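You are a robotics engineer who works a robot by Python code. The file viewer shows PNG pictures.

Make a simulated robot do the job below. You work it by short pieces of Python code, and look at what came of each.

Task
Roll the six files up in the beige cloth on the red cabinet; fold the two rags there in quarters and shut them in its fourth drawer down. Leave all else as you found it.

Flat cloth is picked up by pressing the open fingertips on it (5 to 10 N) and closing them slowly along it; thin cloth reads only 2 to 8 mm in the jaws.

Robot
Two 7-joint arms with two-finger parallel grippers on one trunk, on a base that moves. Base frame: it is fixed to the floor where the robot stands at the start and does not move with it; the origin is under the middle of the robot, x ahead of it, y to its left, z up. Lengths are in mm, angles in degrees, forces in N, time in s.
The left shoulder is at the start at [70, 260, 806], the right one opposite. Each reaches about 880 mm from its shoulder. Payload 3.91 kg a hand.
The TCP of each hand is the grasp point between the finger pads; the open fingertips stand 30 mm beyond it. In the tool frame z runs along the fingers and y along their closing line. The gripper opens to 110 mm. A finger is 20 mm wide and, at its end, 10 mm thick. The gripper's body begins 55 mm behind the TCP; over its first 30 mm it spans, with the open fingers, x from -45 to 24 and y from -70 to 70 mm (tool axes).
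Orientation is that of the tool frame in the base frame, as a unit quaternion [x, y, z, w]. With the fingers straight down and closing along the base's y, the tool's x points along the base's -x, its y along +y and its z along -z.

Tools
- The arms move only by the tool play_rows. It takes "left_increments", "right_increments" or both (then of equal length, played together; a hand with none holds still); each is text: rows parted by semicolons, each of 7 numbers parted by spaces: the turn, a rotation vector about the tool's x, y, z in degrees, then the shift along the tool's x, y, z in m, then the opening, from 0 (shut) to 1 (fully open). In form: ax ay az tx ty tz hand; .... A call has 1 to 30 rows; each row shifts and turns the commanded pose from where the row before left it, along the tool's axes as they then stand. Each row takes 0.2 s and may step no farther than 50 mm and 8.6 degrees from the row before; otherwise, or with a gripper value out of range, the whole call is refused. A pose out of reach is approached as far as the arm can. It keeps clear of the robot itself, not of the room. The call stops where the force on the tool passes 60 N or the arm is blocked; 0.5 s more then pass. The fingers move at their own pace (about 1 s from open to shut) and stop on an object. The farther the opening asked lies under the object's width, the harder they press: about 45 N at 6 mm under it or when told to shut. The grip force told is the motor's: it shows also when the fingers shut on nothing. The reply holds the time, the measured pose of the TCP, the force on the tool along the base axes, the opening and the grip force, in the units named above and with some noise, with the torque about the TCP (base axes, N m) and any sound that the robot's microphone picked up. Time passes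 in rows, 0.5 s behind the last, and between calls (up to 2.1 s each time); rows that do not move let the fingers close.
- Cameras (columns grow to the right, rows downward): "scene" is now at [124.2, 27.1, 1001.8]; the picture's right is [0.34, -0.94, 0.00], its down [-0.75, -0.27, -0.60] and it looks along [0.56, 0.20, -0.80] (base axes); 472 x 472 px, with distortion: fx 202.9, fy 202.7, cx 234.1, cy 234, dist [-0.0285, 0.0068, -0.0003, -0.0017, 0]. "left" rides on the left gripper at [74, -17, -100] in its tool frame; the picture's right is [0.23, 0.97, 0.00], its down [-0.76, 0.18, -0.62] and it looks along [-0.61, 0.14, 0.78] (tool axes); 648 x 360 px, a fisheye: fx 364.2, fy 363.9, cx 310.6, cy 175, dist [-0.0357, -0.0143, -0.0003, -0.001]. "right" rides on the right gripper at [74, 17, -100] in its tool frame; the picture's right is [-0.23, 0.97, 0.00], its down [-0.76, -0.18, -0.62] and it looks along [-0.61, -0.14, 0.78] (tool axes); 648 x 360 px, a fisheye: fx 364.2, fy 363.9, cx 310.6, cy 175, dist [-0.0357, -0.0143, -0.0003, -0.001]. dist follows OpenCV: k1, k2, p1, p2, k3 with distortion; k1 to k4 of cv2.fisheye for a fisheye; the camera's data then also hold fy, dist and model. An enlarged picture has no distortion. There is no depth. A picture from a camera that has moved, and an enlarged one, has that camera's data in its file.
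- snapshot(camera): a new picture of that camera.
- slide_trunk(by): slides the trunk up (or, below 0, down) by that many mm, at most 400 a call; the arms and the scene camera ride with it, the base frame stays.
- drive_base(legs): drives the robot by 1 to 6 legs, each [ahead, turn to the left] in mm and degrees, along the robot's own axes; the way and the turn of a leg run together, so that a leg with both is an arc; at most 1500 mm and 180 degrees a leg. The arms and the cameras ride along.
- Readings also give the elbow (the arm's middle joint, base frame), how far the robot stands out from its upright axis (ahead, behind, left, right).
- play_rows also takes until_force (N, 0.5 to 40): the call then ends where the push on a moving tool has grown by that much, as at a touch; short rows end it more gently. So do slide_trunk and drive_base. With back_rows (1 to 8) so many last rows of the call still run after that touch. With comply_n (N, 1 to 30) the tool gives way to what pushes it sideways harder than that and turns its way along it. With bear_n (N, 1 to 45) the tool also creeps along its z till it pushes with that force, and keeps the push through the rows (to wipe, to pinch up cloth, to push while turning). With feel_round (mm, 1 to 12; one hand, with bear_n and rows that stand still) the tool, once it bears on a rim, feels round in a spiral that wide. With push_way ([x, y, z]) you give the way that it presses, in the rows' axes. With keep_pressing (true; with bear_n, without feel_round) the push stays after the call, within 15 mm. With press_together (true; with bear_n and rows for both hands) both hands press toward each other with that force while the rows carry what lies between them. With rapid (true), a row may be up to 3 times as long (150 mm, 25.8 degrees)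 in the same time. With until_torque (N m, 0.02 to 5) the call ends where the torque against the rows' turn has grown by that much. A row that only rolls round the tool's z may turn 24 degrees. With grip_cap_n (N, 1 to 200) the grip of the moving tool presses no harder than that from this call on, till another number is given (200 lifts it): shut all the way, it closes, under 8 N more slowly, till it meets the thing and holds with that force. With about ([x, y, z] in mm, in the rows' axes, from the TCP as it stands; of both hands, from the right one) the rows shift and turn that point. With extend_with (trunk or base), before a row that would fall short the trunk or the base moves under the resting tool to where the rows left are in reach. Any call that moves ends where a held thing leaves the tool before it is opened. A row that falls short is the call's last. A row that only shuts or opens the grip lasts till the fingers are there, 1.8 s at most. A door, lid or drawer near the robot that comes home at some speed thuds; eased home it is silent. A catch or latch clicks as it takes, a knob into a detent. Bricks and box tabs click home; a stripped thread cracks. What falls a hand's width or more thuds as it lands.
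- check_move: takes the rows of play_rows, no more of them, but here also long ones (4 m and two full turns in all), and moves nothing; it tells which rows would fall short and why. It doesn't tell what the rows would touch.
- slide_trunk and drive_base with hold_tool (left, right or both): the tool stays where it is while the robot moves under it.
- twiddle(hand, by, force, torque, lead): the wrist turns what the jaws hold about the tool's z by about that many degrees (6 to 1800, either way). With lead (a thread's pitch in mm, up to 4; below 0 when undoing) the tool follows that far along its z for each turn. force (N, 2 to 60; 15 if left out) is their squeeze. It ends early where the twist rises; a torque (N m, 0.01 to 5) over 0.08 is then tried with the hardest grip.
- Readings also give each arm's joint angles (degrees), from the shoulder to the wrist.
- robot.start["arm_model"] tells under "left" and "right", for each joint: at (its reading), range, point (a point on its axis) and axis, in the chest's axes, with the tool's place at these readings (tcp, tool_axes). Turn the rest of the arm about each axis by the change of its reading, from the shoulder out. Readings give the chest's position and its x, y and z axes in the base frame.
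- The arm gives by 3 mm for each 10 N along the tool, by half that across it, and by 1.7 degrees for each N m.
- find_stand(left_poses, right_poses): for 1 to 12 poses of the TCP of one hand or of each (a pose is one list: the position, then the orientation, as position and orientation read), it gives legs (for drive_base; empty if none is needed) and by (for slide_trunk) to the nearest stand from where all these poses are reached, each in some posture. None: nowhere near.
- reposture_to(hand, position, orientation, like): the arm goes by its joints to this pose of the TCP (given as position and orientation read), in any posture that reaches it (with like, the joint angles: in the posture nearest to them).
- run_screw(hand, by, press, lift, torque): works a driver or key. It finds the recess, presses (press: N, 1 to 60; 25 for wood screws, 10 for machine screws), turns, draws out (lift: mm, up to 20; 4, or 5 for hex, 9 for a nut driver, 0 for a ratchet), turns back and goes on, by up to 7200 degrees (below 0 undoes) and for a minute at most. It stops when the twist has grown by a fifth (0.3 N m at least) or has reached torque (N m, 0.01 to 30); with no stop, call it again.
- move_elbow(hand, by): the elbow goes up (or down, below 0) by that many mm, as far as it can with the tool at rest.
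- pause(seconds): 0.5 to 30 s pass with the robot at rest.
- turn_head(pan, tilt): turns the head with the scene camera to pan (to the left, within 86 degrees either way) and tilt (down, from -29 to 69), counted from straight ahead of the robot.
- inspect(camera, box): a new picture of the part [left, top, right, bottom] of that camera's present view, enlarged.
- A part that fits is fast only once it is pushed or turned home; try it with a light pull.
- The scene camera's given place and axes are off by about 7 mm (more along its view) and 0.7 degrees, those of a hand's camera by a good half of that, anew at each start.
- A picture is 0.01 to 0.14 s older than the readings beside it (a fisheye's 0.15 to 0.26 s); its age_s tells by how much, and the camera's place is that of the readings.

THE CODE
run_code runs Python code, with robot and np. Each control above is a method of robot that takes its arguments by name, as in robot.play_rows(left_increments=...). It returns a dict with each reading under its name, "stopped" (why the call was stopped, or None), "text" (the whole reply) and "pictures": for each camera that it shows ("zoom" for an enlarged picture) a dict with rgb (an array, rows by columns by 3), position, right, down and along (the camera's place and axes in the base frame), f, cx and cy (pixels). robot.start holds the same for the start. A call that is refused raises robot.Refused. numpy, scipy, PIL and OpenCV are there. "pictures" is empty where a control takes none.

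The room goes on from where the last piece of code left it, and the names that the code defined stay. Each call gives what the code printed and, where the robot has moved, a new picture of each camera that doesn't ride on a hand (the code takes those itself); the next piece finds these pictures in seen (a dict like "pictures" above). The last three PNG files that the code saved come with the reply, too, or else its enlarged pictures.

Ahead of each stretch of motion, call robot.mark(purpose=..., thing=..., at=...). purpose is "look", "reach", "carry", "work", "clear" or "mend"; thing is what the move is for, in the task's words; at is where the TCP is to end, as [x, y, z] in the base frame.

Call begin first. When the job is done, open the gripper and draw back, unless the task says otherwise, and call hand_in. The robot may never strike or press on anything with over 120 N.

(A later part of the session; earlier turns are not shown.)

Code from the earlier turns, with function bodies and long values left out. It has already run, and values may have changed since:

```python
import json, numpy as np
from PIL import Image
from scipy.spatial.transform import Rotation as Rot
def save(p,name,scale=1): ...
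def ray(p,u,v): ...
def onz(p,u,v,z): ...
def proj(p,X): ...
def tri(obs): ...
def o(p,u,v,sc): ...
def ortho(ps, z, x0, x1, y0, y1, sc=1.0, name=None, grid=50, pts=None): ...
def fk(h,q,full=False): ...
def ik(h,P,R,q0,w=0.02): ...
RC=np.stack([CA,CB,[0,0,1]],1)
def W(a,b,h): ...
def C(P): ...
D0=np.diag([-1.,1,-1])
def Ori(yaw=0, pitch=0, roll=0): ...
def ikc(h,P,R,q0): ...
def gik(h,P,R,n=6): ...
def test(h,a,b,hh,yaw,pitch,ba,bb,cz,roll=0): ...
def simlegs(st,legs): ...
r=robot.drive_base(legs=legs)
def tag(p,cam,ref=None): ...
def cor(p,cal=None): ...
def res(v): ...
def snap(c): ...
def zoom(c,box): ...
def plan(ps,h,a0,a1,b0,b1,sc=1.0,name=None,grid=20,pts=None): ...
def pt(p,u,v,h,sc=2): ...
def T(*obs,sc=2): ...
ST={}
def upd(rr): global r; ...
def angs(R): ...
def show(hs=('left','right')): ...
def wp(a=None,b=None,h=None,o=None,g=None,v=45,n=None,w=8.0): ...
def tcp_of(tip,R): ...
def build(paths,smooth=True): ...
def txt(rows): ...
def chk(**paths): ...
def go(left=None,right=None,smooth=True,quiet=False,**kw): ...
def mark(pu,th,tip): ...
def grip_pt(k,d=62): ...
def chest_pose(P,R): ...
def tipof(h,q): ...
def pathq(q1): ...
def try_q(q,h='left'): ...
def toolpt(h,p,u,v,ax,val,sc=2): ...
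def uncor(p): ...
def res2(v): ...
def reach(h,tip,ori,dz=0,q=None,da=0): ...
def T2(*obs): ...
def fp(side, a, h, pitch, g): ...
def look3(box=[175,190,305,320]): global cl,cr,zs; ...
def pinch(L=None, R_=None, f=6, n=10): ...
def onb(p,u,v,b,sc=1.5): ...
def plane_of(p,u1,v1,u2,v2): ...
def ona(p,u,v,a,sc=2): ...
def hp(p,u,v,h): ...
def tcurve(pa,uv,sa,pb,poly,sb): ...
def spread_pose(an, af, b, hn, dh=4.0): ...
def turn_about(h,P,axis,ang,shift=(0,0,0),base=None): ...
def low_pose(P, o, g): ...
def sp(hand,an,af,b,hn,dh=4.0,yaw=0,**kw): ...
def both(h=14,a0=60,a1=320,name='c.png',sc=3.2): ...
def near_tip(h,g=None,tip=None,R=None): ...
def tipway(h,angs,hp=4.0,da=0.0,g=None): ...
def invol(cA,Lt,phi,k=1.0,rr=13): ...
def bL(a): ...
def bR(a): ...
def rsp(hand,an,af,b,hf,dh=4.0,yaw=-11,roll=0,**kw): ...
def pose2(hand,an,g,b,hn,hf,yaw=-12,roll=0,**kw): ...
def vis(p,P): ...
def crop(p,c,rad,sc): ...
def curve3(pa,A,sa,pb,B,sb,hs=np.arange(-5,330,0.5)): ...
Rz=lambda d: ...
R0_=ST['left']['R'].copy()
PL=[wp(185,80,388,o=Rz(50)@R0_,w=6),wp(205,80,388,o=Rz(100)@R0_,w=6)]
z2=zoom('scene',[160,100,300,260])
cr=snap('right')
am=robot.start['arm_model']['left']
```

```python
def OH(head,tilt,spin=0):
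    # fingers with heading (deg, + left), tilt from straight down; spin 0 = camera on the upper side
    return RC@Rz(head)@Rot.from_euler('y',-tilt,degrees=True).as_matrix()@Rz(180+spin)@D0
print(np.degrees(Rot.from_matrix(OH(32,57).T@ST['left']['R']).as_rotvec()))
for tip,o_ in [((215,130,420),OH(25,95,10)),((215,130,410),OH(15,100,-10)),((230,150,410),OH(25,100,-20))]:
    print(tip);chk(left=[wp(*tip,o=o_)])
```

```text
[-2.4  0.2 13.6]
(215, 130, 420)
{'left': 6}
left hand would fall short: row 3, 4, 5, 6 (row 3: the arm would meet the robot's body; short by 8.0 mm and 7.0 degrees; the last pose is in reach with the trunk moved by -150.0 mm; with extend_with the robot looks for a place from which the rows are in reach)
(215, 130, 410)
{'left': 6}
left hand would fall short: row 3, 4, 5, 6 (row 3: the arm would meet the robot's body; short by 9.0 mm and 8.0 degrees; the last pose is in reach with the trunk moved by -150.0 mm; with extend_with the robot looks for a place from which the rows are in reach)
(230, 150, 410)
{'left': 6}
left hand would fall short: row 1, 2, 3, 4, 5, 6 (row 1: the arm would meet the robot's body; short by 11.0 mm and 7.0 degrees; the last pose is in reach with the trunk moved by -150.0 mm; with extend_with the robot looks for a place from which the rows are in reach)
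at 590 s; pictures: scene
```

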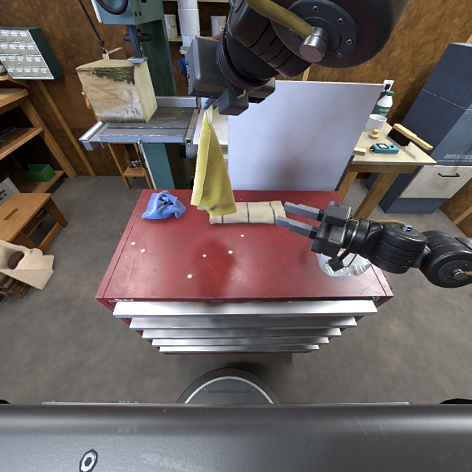

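```python
print(r['text'][:900])
for tip,o_ in [((230,200,410),OH(15,95,-20)),((230,160,410),OH(0,95,-20)),((240,230,410),OH(25,95,-20)),((215,130,410),OH(-10,100,-25))]:
    print(tip);chk(left=[wp(210,130,392,o=OH(20,62,-14)),wp(*tip,o=o_)])
```

```text
clock: 587.7
left_position: [699.3, 291.0, 1288.8]
left_orientation: [0.861, 0.176, 0.437, -0.191]
left_wrist_force: [-0.2, -0.6, 0.0]
left_wrist_torque: [0.03, 0.01, -0.06]
left_opening: 1.8
left_finger_force: 44.9
left_joint angles: [155.1, -16.5, -120.8, 97.3, -77.5, 15.5, 23.0]
left_elbow: [396.0, 350.0, 1520.0]
right_position: [636.9, 114.3, 1091.8]
right_orientation: [-0.422, 0.601, 0.365, 0.573]
right_wrist_force: [-1.5, 0.8, 0.6]
right_wrist_torque: [-0.03, -0.03, -0.22]
right_opening: 37.6
right_finger_force: 0.1
right_joint angles: [78.4, 64.5, -102.0, 139.5, 11.2, -13.1, 67.6]
right_elbow: [498.0, -359.0, 1160.0]
left joints allow a turn about the tool's z of: [0.0, -150.0]
trunk travel left (down, up): [-714.0, 226.0]
robot x, y, heading: [177.4, 200.3, 6.6]
stands out: [560.0, 280.0, 330.0, 660.0]
chest position: [178.8, 197.0, 1204.0]
chest axes: [[0.9936, 0.1131, -0.0002],
(230, 200, 410)
{'left': 7}
left hand would fall short: row 7 (row 7: the arm would meet the robot's body; short by 14.0 mm and 6.0 degrees; the last pose is in reach with the trunk moved by -50.0 mm; with extend_with the robot looks for a place from which the rows are in reach)
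(230, 160, 410)
{'left': 7}
left hand would fall short: row 7 (row 7: the arm would meet the robot's body; short by 4.0 mm and 3.0 degrees; another posture of the arm reaches the last pose; with extend_with the robot looks for a place from which the rows are in reach)
(240, 230, 410)
{'left': 7}
left hand would fall short: row 6, 7 (row 6: the arm would meet the robot's body; short by 5.0 mm and 2.0 degrees; the last pose is in reach with the trunk moved by -50.0 mm; with extend_with the robot looks for a place from which the rows are in reach)
(215, 130, 410)
{'left': 9}
left hand would fall short: row 8, 9 (row 8: the arm would meet the robot's body; short by 2.0 mm and 5.0 degrees; another posture of the arm reaches the last pose; with extend_with the robot looks for a place from which the rows are in reach)
at 590 s; pictures: scene
```

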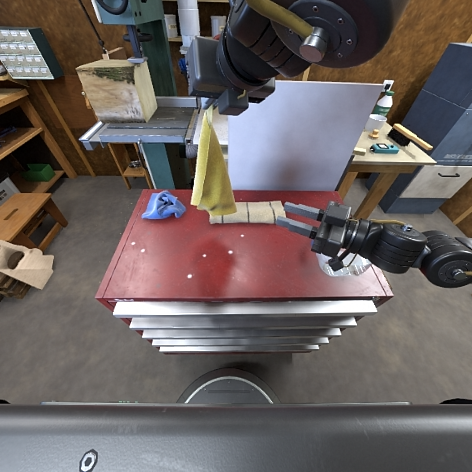

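```python
for tip,o_ in [((275,170,400),OH(15,92,-20)),((275,140,400),OH(5,95,-20)),((290,170,400),OH(20,95,-25)),((260,140,400),OH(5,92,-25))]:
    print(tip);chk(left=[wp(235,120,392,o=OH(20,68,-14)),wp(*tip,o=o_)])
```

```text
(275, 170, 400)
{'left': 6}
left hand would fall short: row 6 (row 6: the arm would meet the robot's body; short by 14.0 mm and 6.0 degrees; another posture of the arm reaches the last pose; with extend_with the robot looks for a place from which the rows are in reach)
(275, 140, 400)
{'left': 6}
left hand would fall short: row 6 (row 6: the arm would meet the robot's body; short by 11.0 mm and 7.0 degrees; another posture of the arm reaches the last pose; with extend_with the robot looks for a place from which the rows are in reach)
(290, 170, 400)
{'left': 6}
left hand would fall short: row 5, 6 (row 5: the arm would meet the robot's body; short by 16.0 mm and 6.0 degrees; another posture of the arm reaches the last pose; with extend_with the robot looks for a place from which the rows are in reach)
(260, 140, 400)
{'left': 6}
every row is in reach
at 590 s; pictures: scene
```

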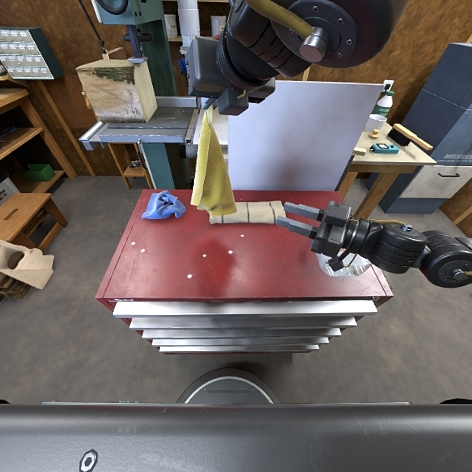

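```python
for tip,o_ in [((270,40,400),OH(5,92,-25)),((270,60,400),OH(0,95,-25)),((270,60,400),OH(10,90,-25)),((270,60,400),OH(0,100,-35))]:
    print(tip);chk(left=[wp(235,70,392,o=OH(20,68,-14)),wp(*tip,o=o_)])
for hd in (-20,0,20):
    print(hd);chk(right=[wp(170,-30,195,o=OH(40,90,180)),wp(230,60,190,o=OH(hd,88,180))])
```

```text
(270, 40, 400)
{'left': 6}
left hand would fall short: row 3, 4, 5, 6 (row 3: the arm would meet the robot's body; short by 8.0 mm and 7.0 degrees; another posture of the arm reaches the last pose; with extend_with the robot looks for a place from which the rows are in reach)
(270, 60, 400)
{'left': 7}
left hand would fall short: row 5, 6, 7 (row 5: the arm would meet the robot's body; short by 6.0 mm and 7.0 degrees; another posture of the arm reaches the last pose; with extend_with the robot looks for a place from which the rows are in reach)
(270, 60, 400)
{'left': 6}
left hand would fall short: row 3, 4, 5, 6 (row 3: the arm would meet the robot's body; short by 8.0 mm and 7.0 degrees; another posture of the arm reaches the last pose; with extend_with the robot looks for a place from which the rows are in reach)
(270, 60, 400)
{'left': 8}
left hand would fall short: row 3, 4, 5, 6, 7, 8 (row 3: the arm would meet the robot's body; short by 3.0 mm and 4.0 degrees; another posture of the arm reaches the last pose; with extend_with the robot looks for a place from which the rows are in reach)
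-20
{'right': 11}
right hand would fall short: row 8, 9, 10, 11 (row 8: the arm would meet the robot's body; short by 16.0 mm and 7.0 degrees; no clear posture reaches the last pose from here; it does with the base -100.0 mm ahead and 0.0 to the left; it does with the tool turned by [6.0, 20.0, 21.0] degrees about the base axes; with extend_with the robot looks for a place from which the rows are in reach)
0
{'right': 9}
right hand would fall short: row 8, 9 (row 8: the arm would meet the robot's body; short by 9.0 mm and 3.0 degrees; another posture of the arm reaches the last pose; with extend_with the robot looks for a place from which the rows are in reach)
20
{'right': 6}
every row is in reach
at 590 s; pictures: scene
```

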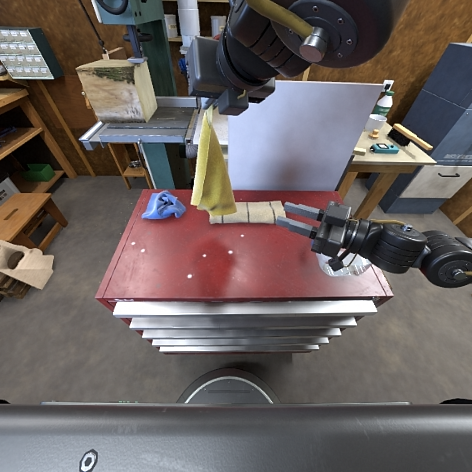

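```python
print([pt(z2,288,651,h,2).round(0) for h in (165,175,185)])
for hd,tl in ((25,135),(35,140),(15,135),(30,150)):
    Rg=OH(hd,tl,90)
    print(hd,tl,'cam',(RC.T@Rg[:,0]).round(2),'close',(RC.T@Rg[:,1]).round(2))
    for sgn in (1,):
        chk(right=[wp(120,-20,160,o=OH(50,110,135)),wp(135,95,130,o=Rg),wp(165,110,190)])
```

```text
[array([161., 116., 165.]), array([150., 114., 175.]), array([139., 111., 185.])]
25 135 cam [-0.4  0.9  0. ] close [-0.6 -0.3  0.7]
{'right': 15}
every row is in reach
35 140 cam [-0.6  0.8  0. ] close [-0.6 -0.4  0.6]
{'right': 16}
every row is in reach
15 135 cam [-0.3  1.   0. ] close [-0.7 -0.2  0.7]
{'right': 15}
every row is in reach
30 150 cam [-0.5  0.9  0. ] close [-0.8 -0.4  0.5]
{'right': 16}
every row is in reach
at 590 s; pictures: scene
```

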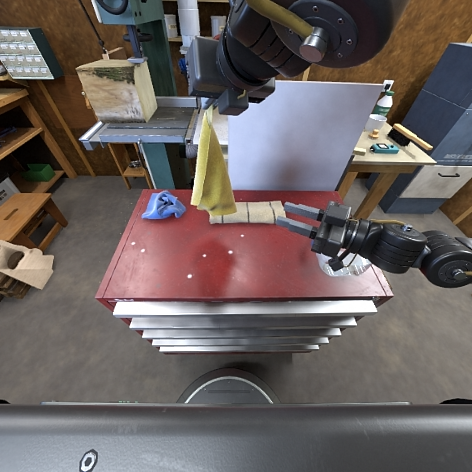

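```python
Rg=OH(25,138,270)
chk(right=[wp(115,10,160,o=OH(45,112,225)),wp(122,92,135,o=Rg),wp(160,105,190)])
```

```text
{'right': 17}
every row is in reach
at 590 s; pictures: scene
```

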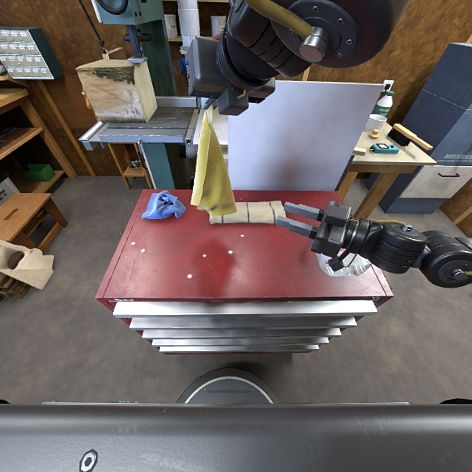

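```python
mark('reach','yellow rag',(160,105,360))
upd(robot.slide_trunk(by=175));show()
print(C(np.array(r['right_elbow'])))
go(right=[wp(110,5,335,o=OH(45,112,225),v=35),wp(112,85,305,o=Rg,v=35)])
print(C(np.array(r['right_elbow'])))
z2=zoom('scene',[165,170,255,260]);save(z2,'a.png',2)
cr=snap('right');save(cr,'b.png',2)
```

```text
left tip [204.9  79.2 562.3] ypr [-146.    46.9   37.1] open 1.8 grip 44.7 F [-0.  -0.2  0.3] q [ 155  -17 -121   97  -77   16   23]
right tip [116.2 -75.8 379.2] ypr [90.1 28.2 85. ] open 37.6 grip 0.1 F [-1.4  1.   0.7] q [  79   64 -103  140   12  -13   68]
t 592.3 stopped None []
[ -85.5 -558.1  451.2]
right tip [110.7  85.  306. ] ypr [-122.1   37.2  159.4] open 37.6 grip 0.0 F [-1.3  0.9  0.2] q [ 23   5 -85  92  68  28 -77]
t 595.9 stopped None ["right joints allow a turn about the tool's z of: [270.0, -100.0]"]
[-124.9 -229.2  144.2]
at 596 s; pictures: scene, a.png, b.png
```

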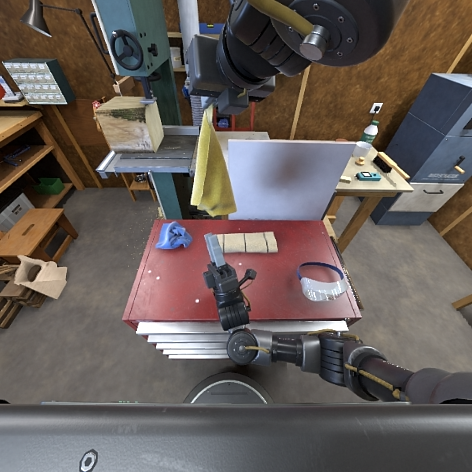

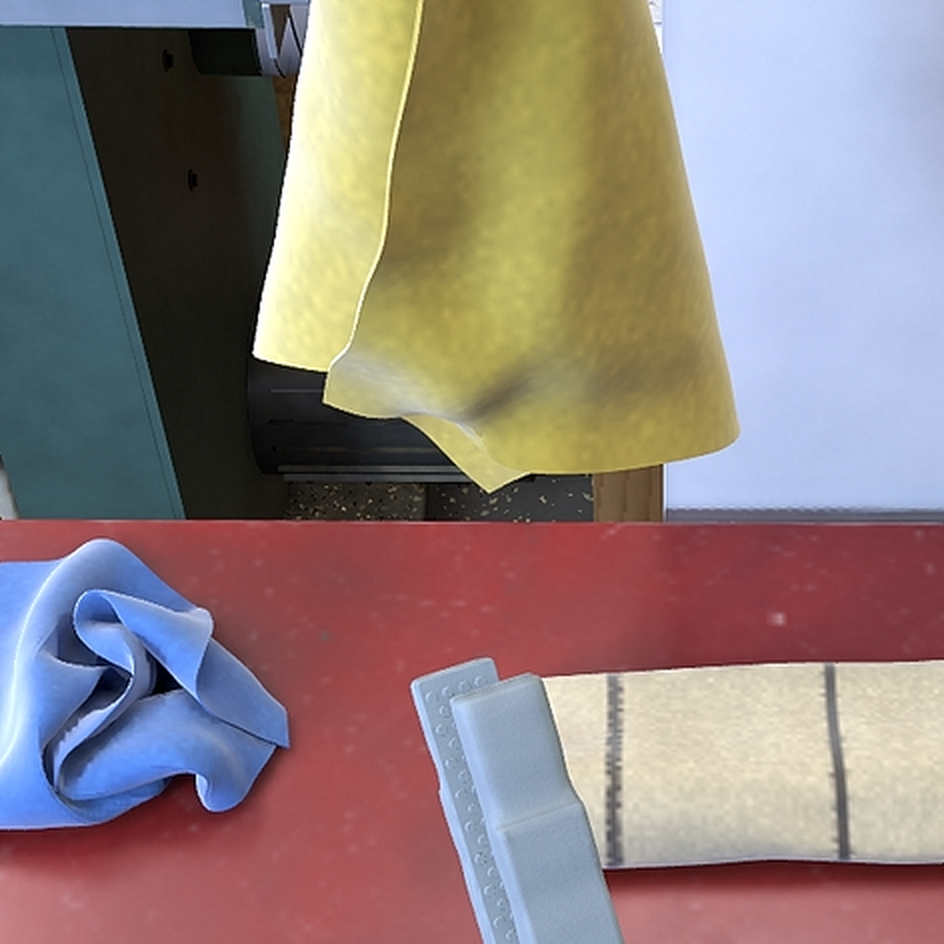

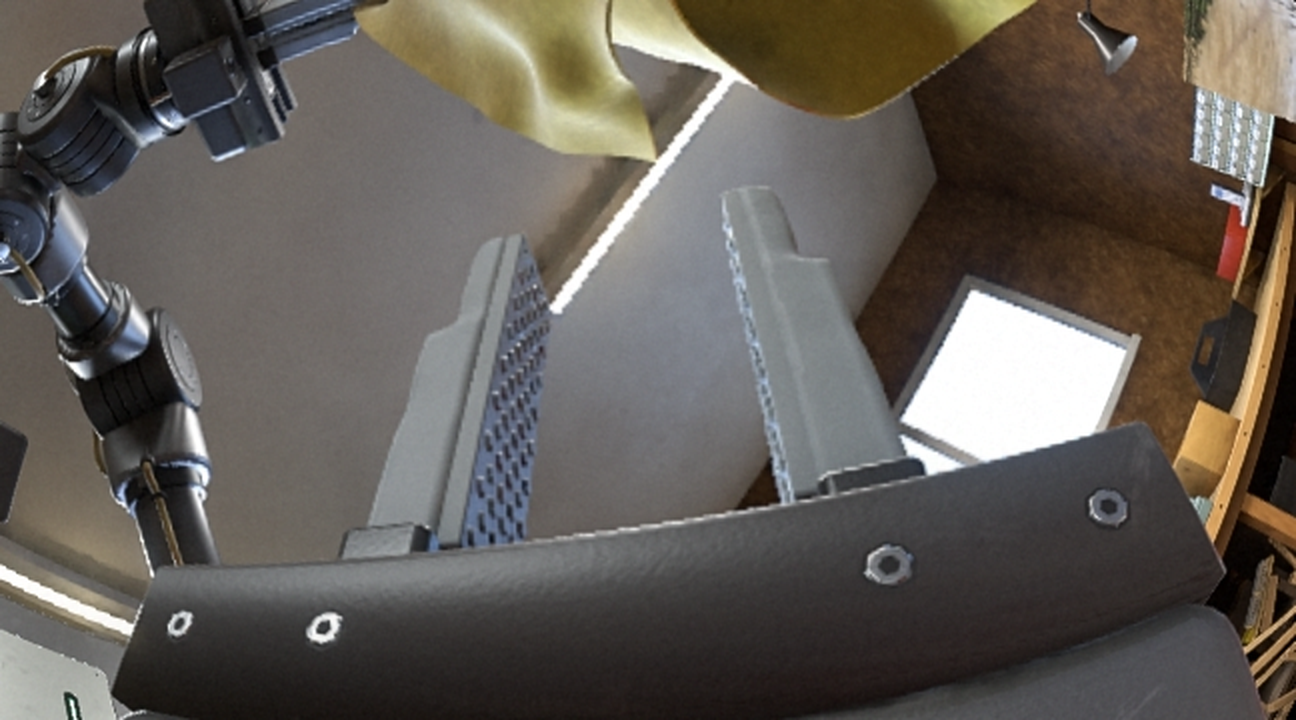

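```python
z2=zoom('scene',[175,180,235,240]);save(z2,'a.png',2)
zr=zoom('right',[240,0,440,130]);save(zr,'b.png',1.5)
```

```text
at 597 s; pictures: a.png, b.png
```

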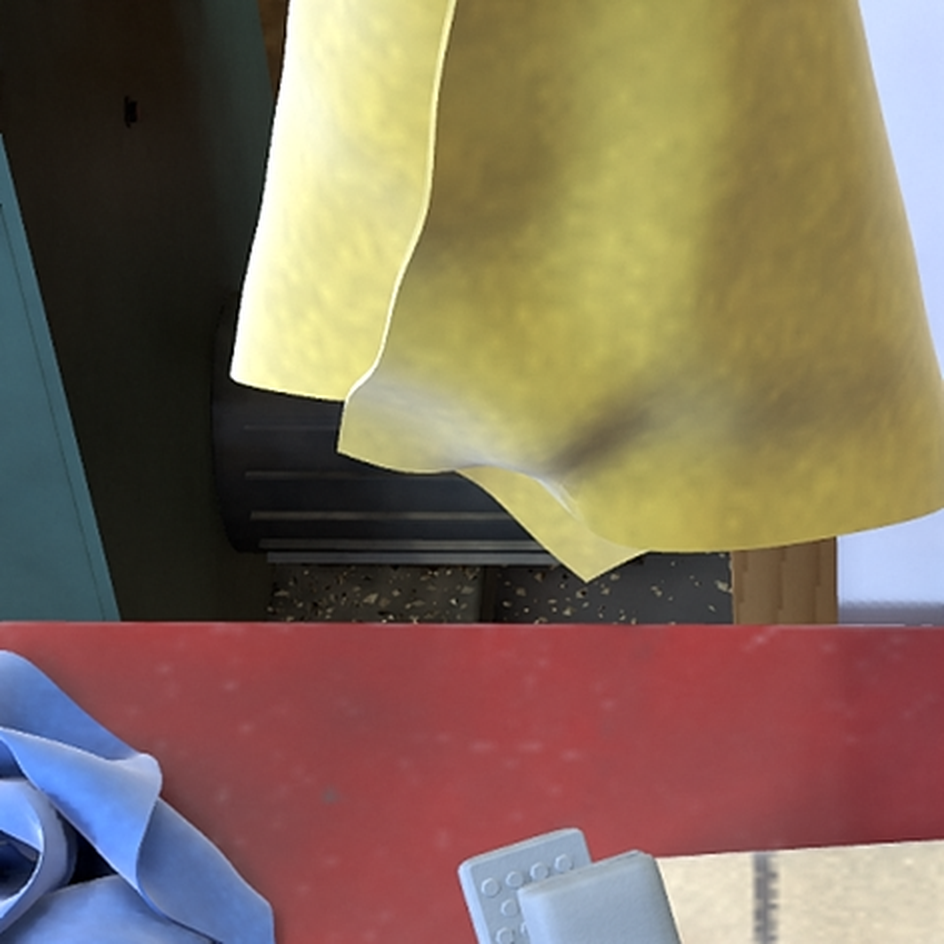

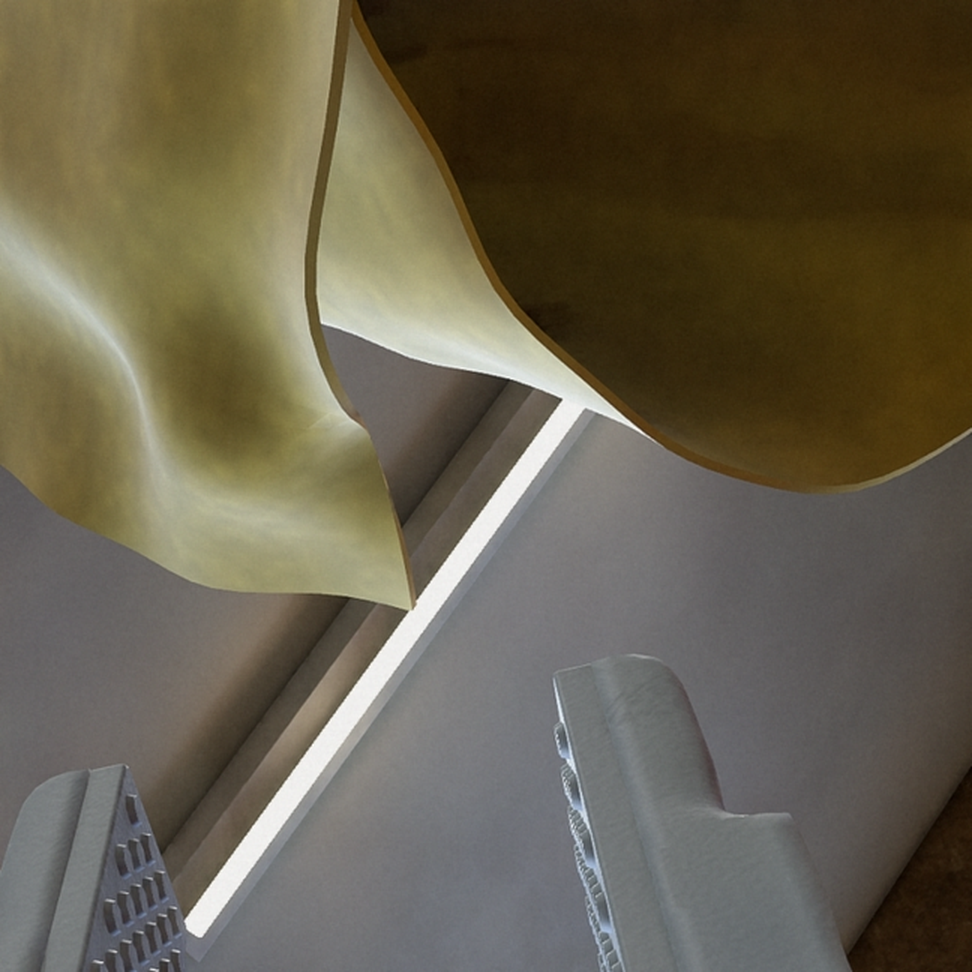

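```python
print('A',T2((z2,337,452,2),(zr,413,609,1.5)))
hs=np.arange(320,420,0.5)
_=curve3(z2,[(400,470),(470,467),(540,478),(590,530)],2,zr,[(413,609),(400,530),(375,450),(358,420),(330,380),(312,300),(320,180),(345,10)],1.5,hs)
_=curve3(z2,[(346,400),(376,362),(398,290)],2,zr,[(413,609),(350,596),(210,587),(150,555),(60,515),(0,465)],1.5,hs)
_=curve3(z2,[(235,378),(280,391),(340,400)],2,zr,[(352,10),(440,160),(495,280),(580,375),(680,455),(810,490),(890,472),(970,432)],1.5,hs)
```

```text
A ([150.4, 118.1, 352.6], [0.2, 0.2])
(400, 470) [[151.0, 109.0, 348.0]]
(470, 467) [[154.0, 99.0, 346.0]]
(540, 478) [[155.0, 88.0, 344.0]]
(590, 530) [[151.0, 81.0, 336.0]]
(346, 400) [[148.0, 115.0, 365.0]]
(376, 362) [[141.0, 108.0, 379.0]]
(398, 290) [[141.0, 104.0, 392.0]]
(235, 378) []
(280, 391) [[192.0, 137.0, 328.0]]
(340, 400) [[185.0, 125.0, 332.0]]
at 597 s; pictures: none, as the robot has not moved
```

```python
for hd,tl in ((5,145),(10,145),(10,140),(15,145),(0,140),(15,140)):
    print(hd,tl);Rg=OH(hd,tl,270);chk(right=[wp(132,102,335,o=Rg,g=32),wp(152,105,369)])
```

```text
5 145
{'right': 4}
right hand would fall short: row 3 (row 3: the arm would meet the robot's body; short by 11.0 mm and 5.0 degrees; another posture of the arm reaches the last pose; with extend_with the robot looks for a place from which the rows are in reach)
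10 145
{'right': 4}
every row is in reach
10 140
{'right': 3}
every row is in reach
15 145
{'right': 3}
every row is in reach
0 140
{'right': 5}
right hand would fall short: row 4 (row 4: the arm would meet the robot's body; short by 11.0 mm and 6.0 degrees; the last pose is in reach with the trunk moved by -100.0 mm; with extend_with the robot looks for a place from which the rows are in reach)
15 140
{'right': 3}
every row is in reach
at 597 s; pictures: scene
```

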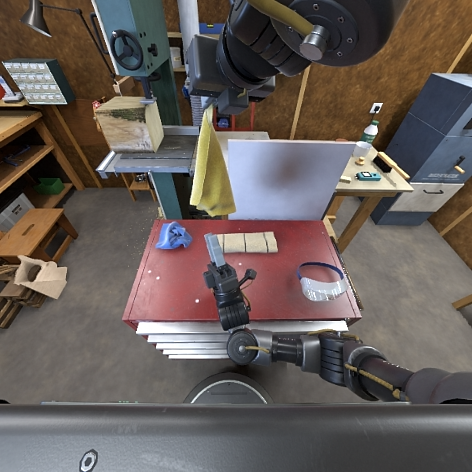

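```python
Rg=OH(12,145,270);go(right=[wp(134,102,333,o=Rg,g=32,v=25),wp(153,106,367,v=16)])
z2=zoom('scene',[175,180,235,240]);save(z2,'a.png',2)
cr=snap('right');save(cr,'b.png',2)
```

```text
right tip [153.5 106.4 367.1] ypr [-104.8   34.5  171.7] open 31.6 grip 0.0 F [-1.3  0.9  0. ] q [ 25  -7 -74  83  66  32 -85]
t 598.8 stopped None ["right joints allow a turn about the tool's z of: [20.0, -90.0]"]
at 599 s; pictures: scene, a.png, b.png
```

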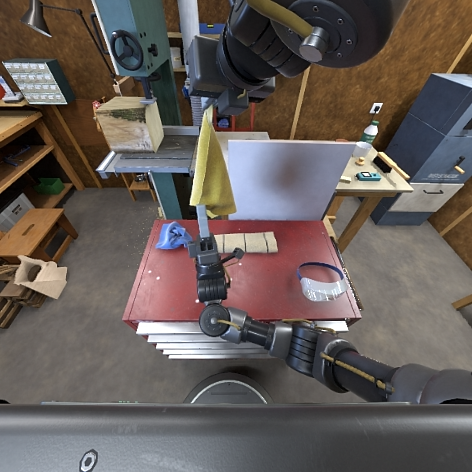

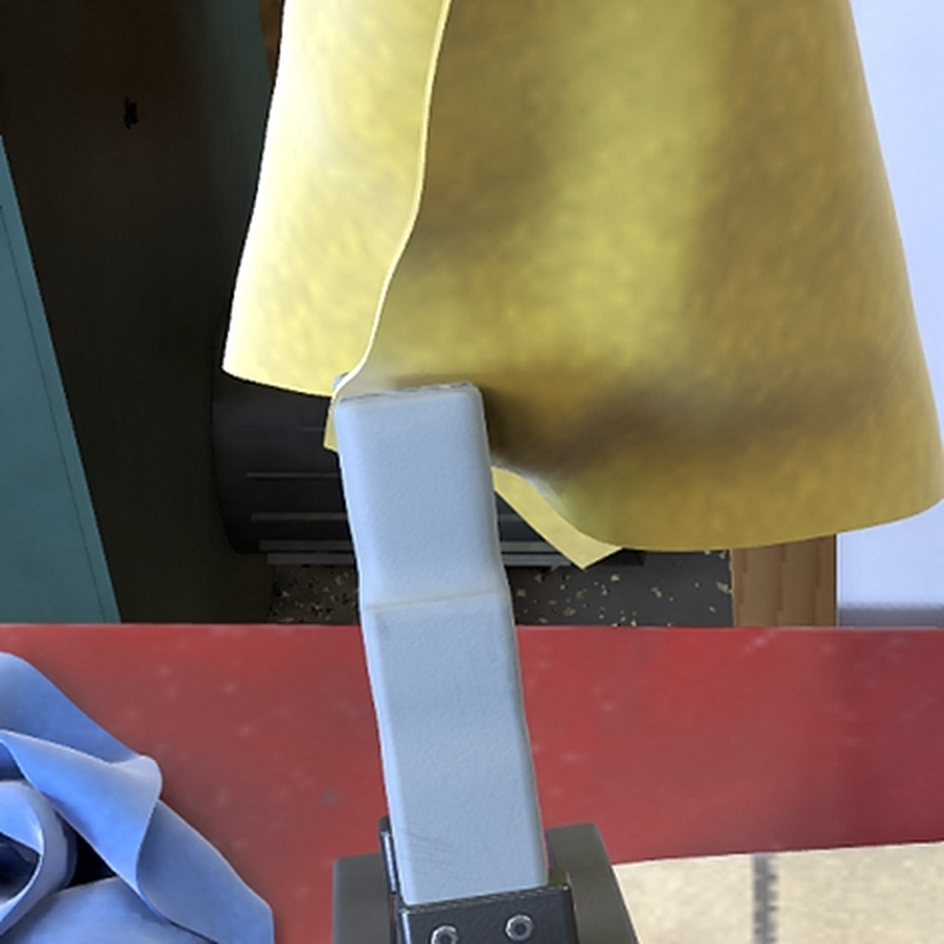

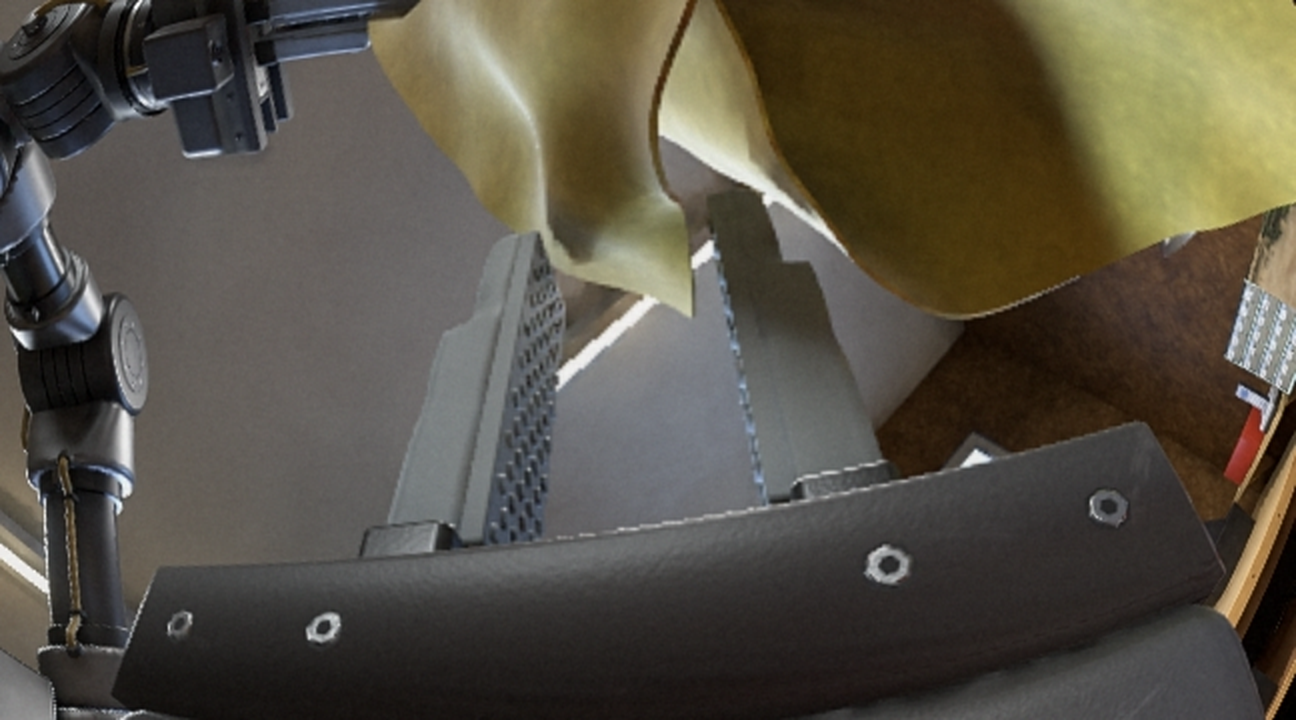

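```python
go(right=[wp(155,107,372,g=0,n=5),wp(n=2)])
z2=zoom('scene',[175,180,235,240]);save(z2,'a.png',2)
cr=snap('right');save(cr,'b.png',2)
```

```text
right tip [155.3 107.7 371.7] ypr [-104.8   34.5  171.6] open 1.8 grip 45.3 F [-1.3  1.1  0.1] q [ 25  -7 -74  84  66  31 -85]
t 601.5 stopped None ["right joints allow a turn about the tool's z of: [20.0, -90.0]"]
at 602 s; pictures: scene, a.png, b.png
```

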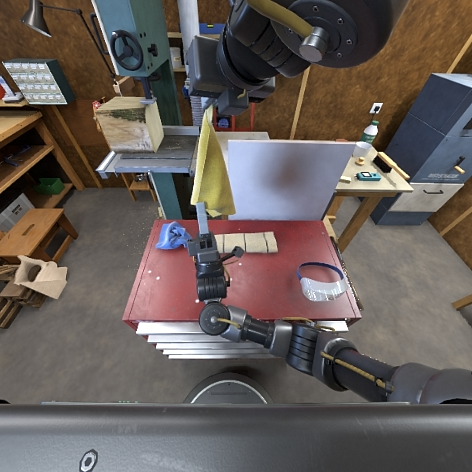

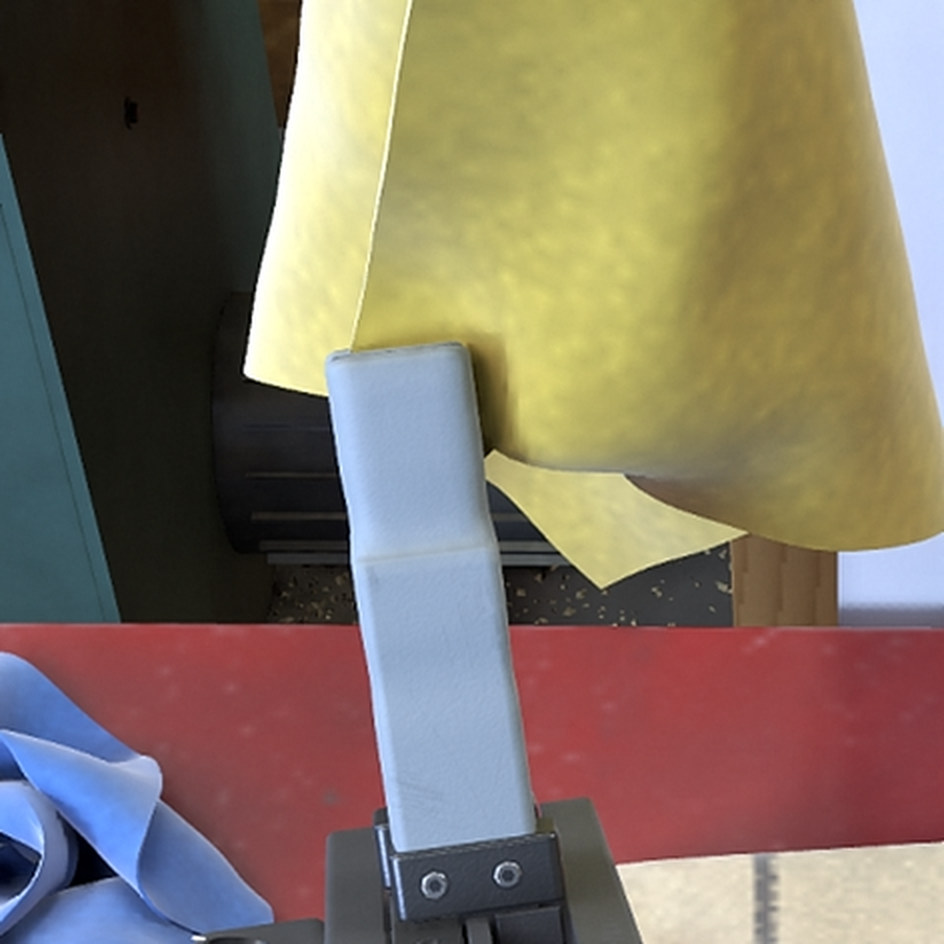

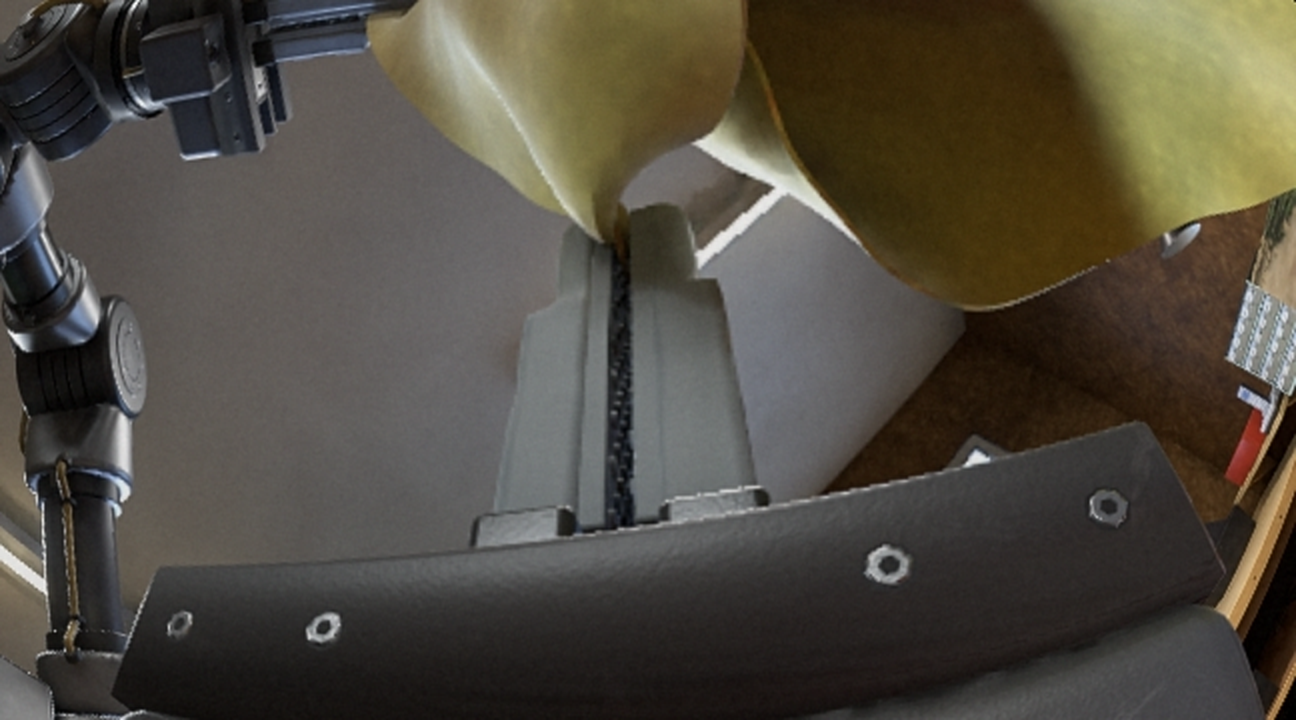

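```python
PL=[wp(180,135,500,o=(-125,42,18),v=35),wp(125,185,395,o=(-98,28,0),v=35),wp(45,210,250,o=(-90,8,-8),v=35)]
PR=[wp(135,55,355,o=OH(35,128,255),v=35),wp(100,12,315,o=OH(65,102,215),v=35),wp(45,3,267,o=(90,8,82),v=35)]
chk(left=PL,right=PR)
```

```text
{'left': 20, 'right': 20}
every row is in reach
at 602 s; pictures: scene
```

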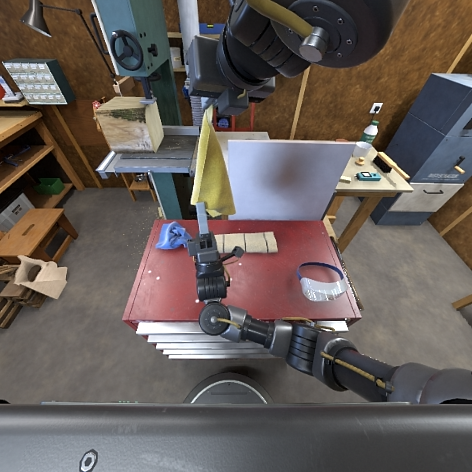

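```python
mark('work','yellow rag',(45,210,250))
go(left=PL,right=PR)
z2=zoom('scene',[140,190,280,330])
z2=zoom('scene',[140,190,280,330]);save(z2,'a.png',2)
cl=snap('left');cr=snap('right')
Image.fromarray(np.vstack([cl['rgb'],cr['rgb']])).resize((972,1080),Image.LANCZOS).save('b.png')
```

```text
left tip [ 44.4 210.2 249.5] ypr [-90.2   7.9  -8.3] open 1.8 grip 44.9 F [ 0.2 -1.6  0. ] q [ 121   29 -123  142  -54   -5  106]
right tip [ 44.9   3.1 266.6] ypr [90.5  7.9 82. ] open 1.8 grip 45.0 F [-1.3  2.7  0.7] q [ 54  52 -88 131  -4   0  55]
t 606.1 stopped None ["left joints allow a turn about the tool's z of: [280.0, -60.0]", "right joints allow a turn about the tool's z of: [110.0, -220.0]"]
at 607 s; pictures: scene, a.png, b.png
```

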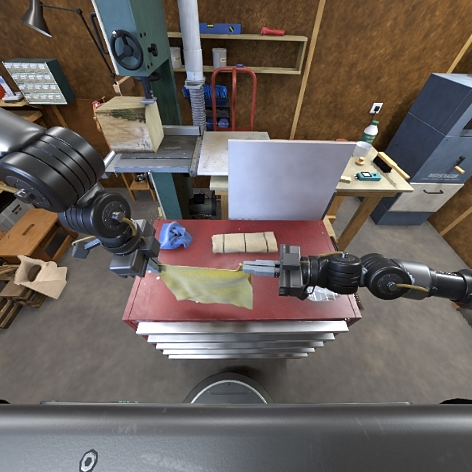

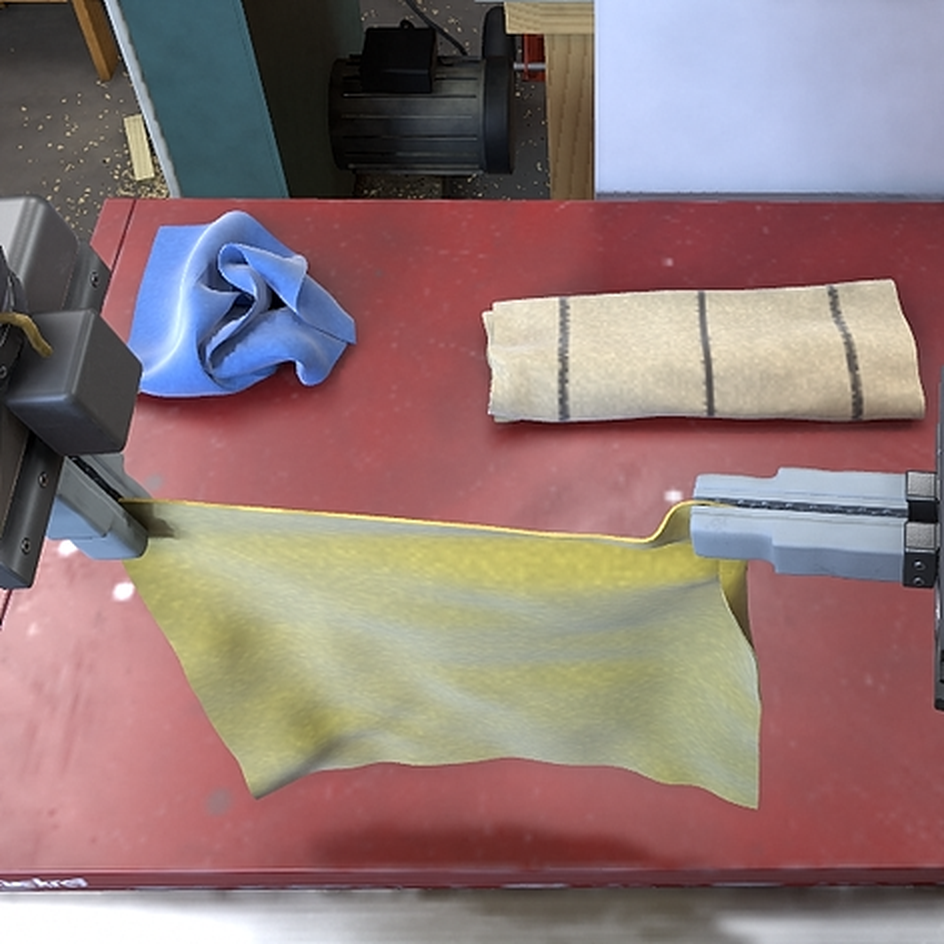

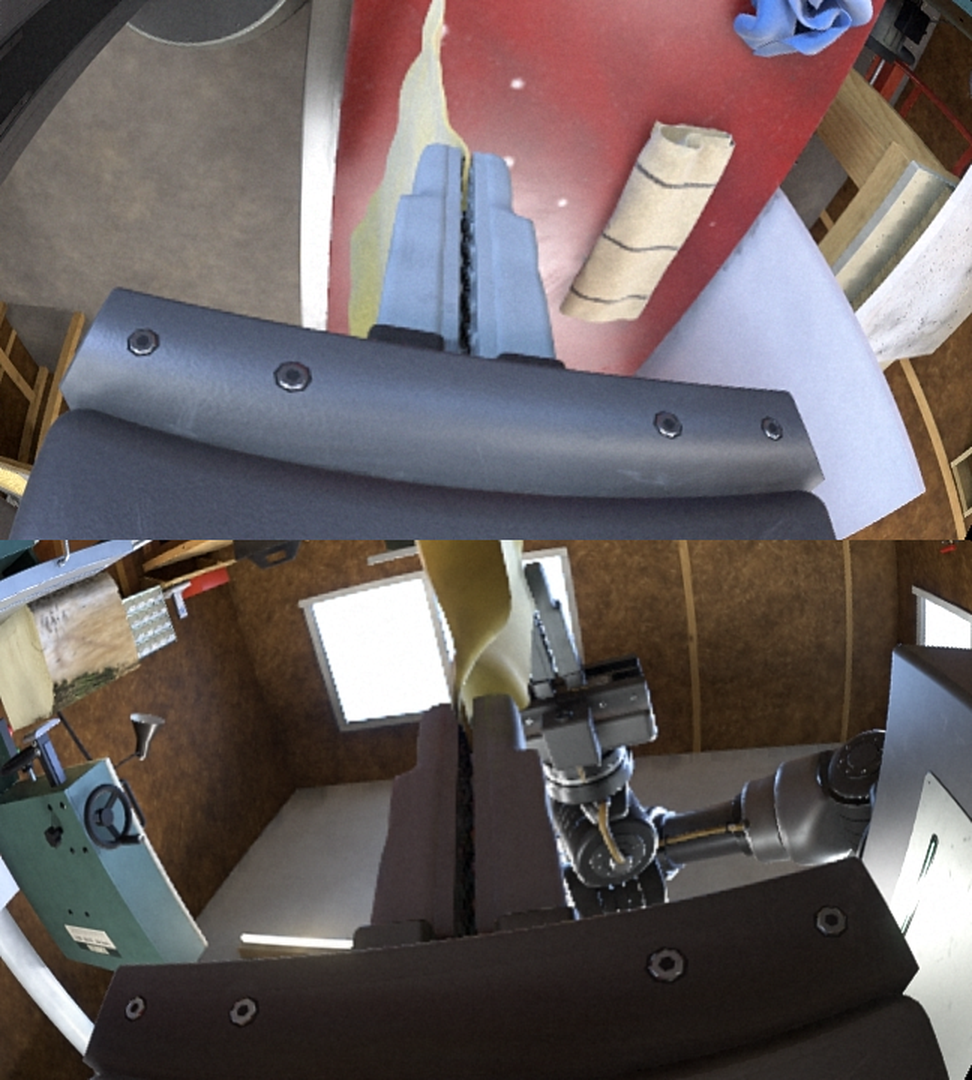

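```python
for u,v in ((256,798),(380,762),(510,757),(640,772),(757,808)):
    print([ona(z2,u,v,a,2).round(0).tolist() for a in (25,35,45)])
print(ona(z2,122,499,42,2).round(0),ona(z2,400,519,35,2).round(0),ona(z2,720,505,45,2).round(0))
```

```text
[[25.0, 201.0, 33.0], [35.0, 209.0, 5.0], [45.0, 216.0, -23.0]]
[[25.0, 136.0, 81.0], [35.0, 141.0, 55.0], [45.0, 145.0, 29.0]]
[[25.0, 77.0, 89.0], [35.0, 79.0, 64.0], [45.0, 81.0, 39.0]]
[[25.0, 19.0, 75.0], [35.0, 18.0, 49.0], [45.0, 18.0, 23.0]]
[[25.0, -38.0, 32.0], [35.0, -41.0, 4.0], [45.0, -44.0, -23.0]]
[ 42. 205. 273.] [ 35. 106. 275.] [ 45.  -6. 272.]
at 607 s; pictures: none, as the robot has not moved
```

```python
PL=[wp(58,209,226,v=22),wp(115,209,180,o=(-90,4,-8),v=22),wp(200,209,106,o=(-90,2,-8),v=22)]
PR=[wp(58,4,243,v=22),wp(115,4,197,o=(90,6,80),v=22),wp(200,4,123,o=(90,4,78),v=22)]
chk(left=PL,right=PR)
go(left=PL,right=PR)
z2=zoom('scene',[150,200,280,330]);save(z2,'a.png',2)
cl=snap('left');cr=snap('right')
Image.fromarray(np.vstack([cl['rgb'],cr['rgb']])).resize((972,1080),Image.LANCZOS).save('b.png')
plan(z2,1,0,260,-80,280,2.6,'c.png')
```

```text
{'left': 12, 'right': 12}
every row is in reach
left tip [200.4 209.9 105.4] ypr [-89.9   2.   -8.1] open 1.8 grip 45.3 F [-0.1 -1.8  0. ] q [  97   24 -125   95  -49    5   71]
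right tip [200.1   3.6 121.8] ypr [89.7  4.  78.1] open 1.8 grip 44.8 F [-1.7  2.8  0.6] q [ 55  35 -89  82  -9  32  50]
t 611.5 stopped None ["left joints allow a turn about the tool's z of: [250.0, -110.0]", "right joints allow a turn about the tool's z of: [160.0, -250.0]"]
at 612 s; pictures: scene, a.png, b.png, c.png
```

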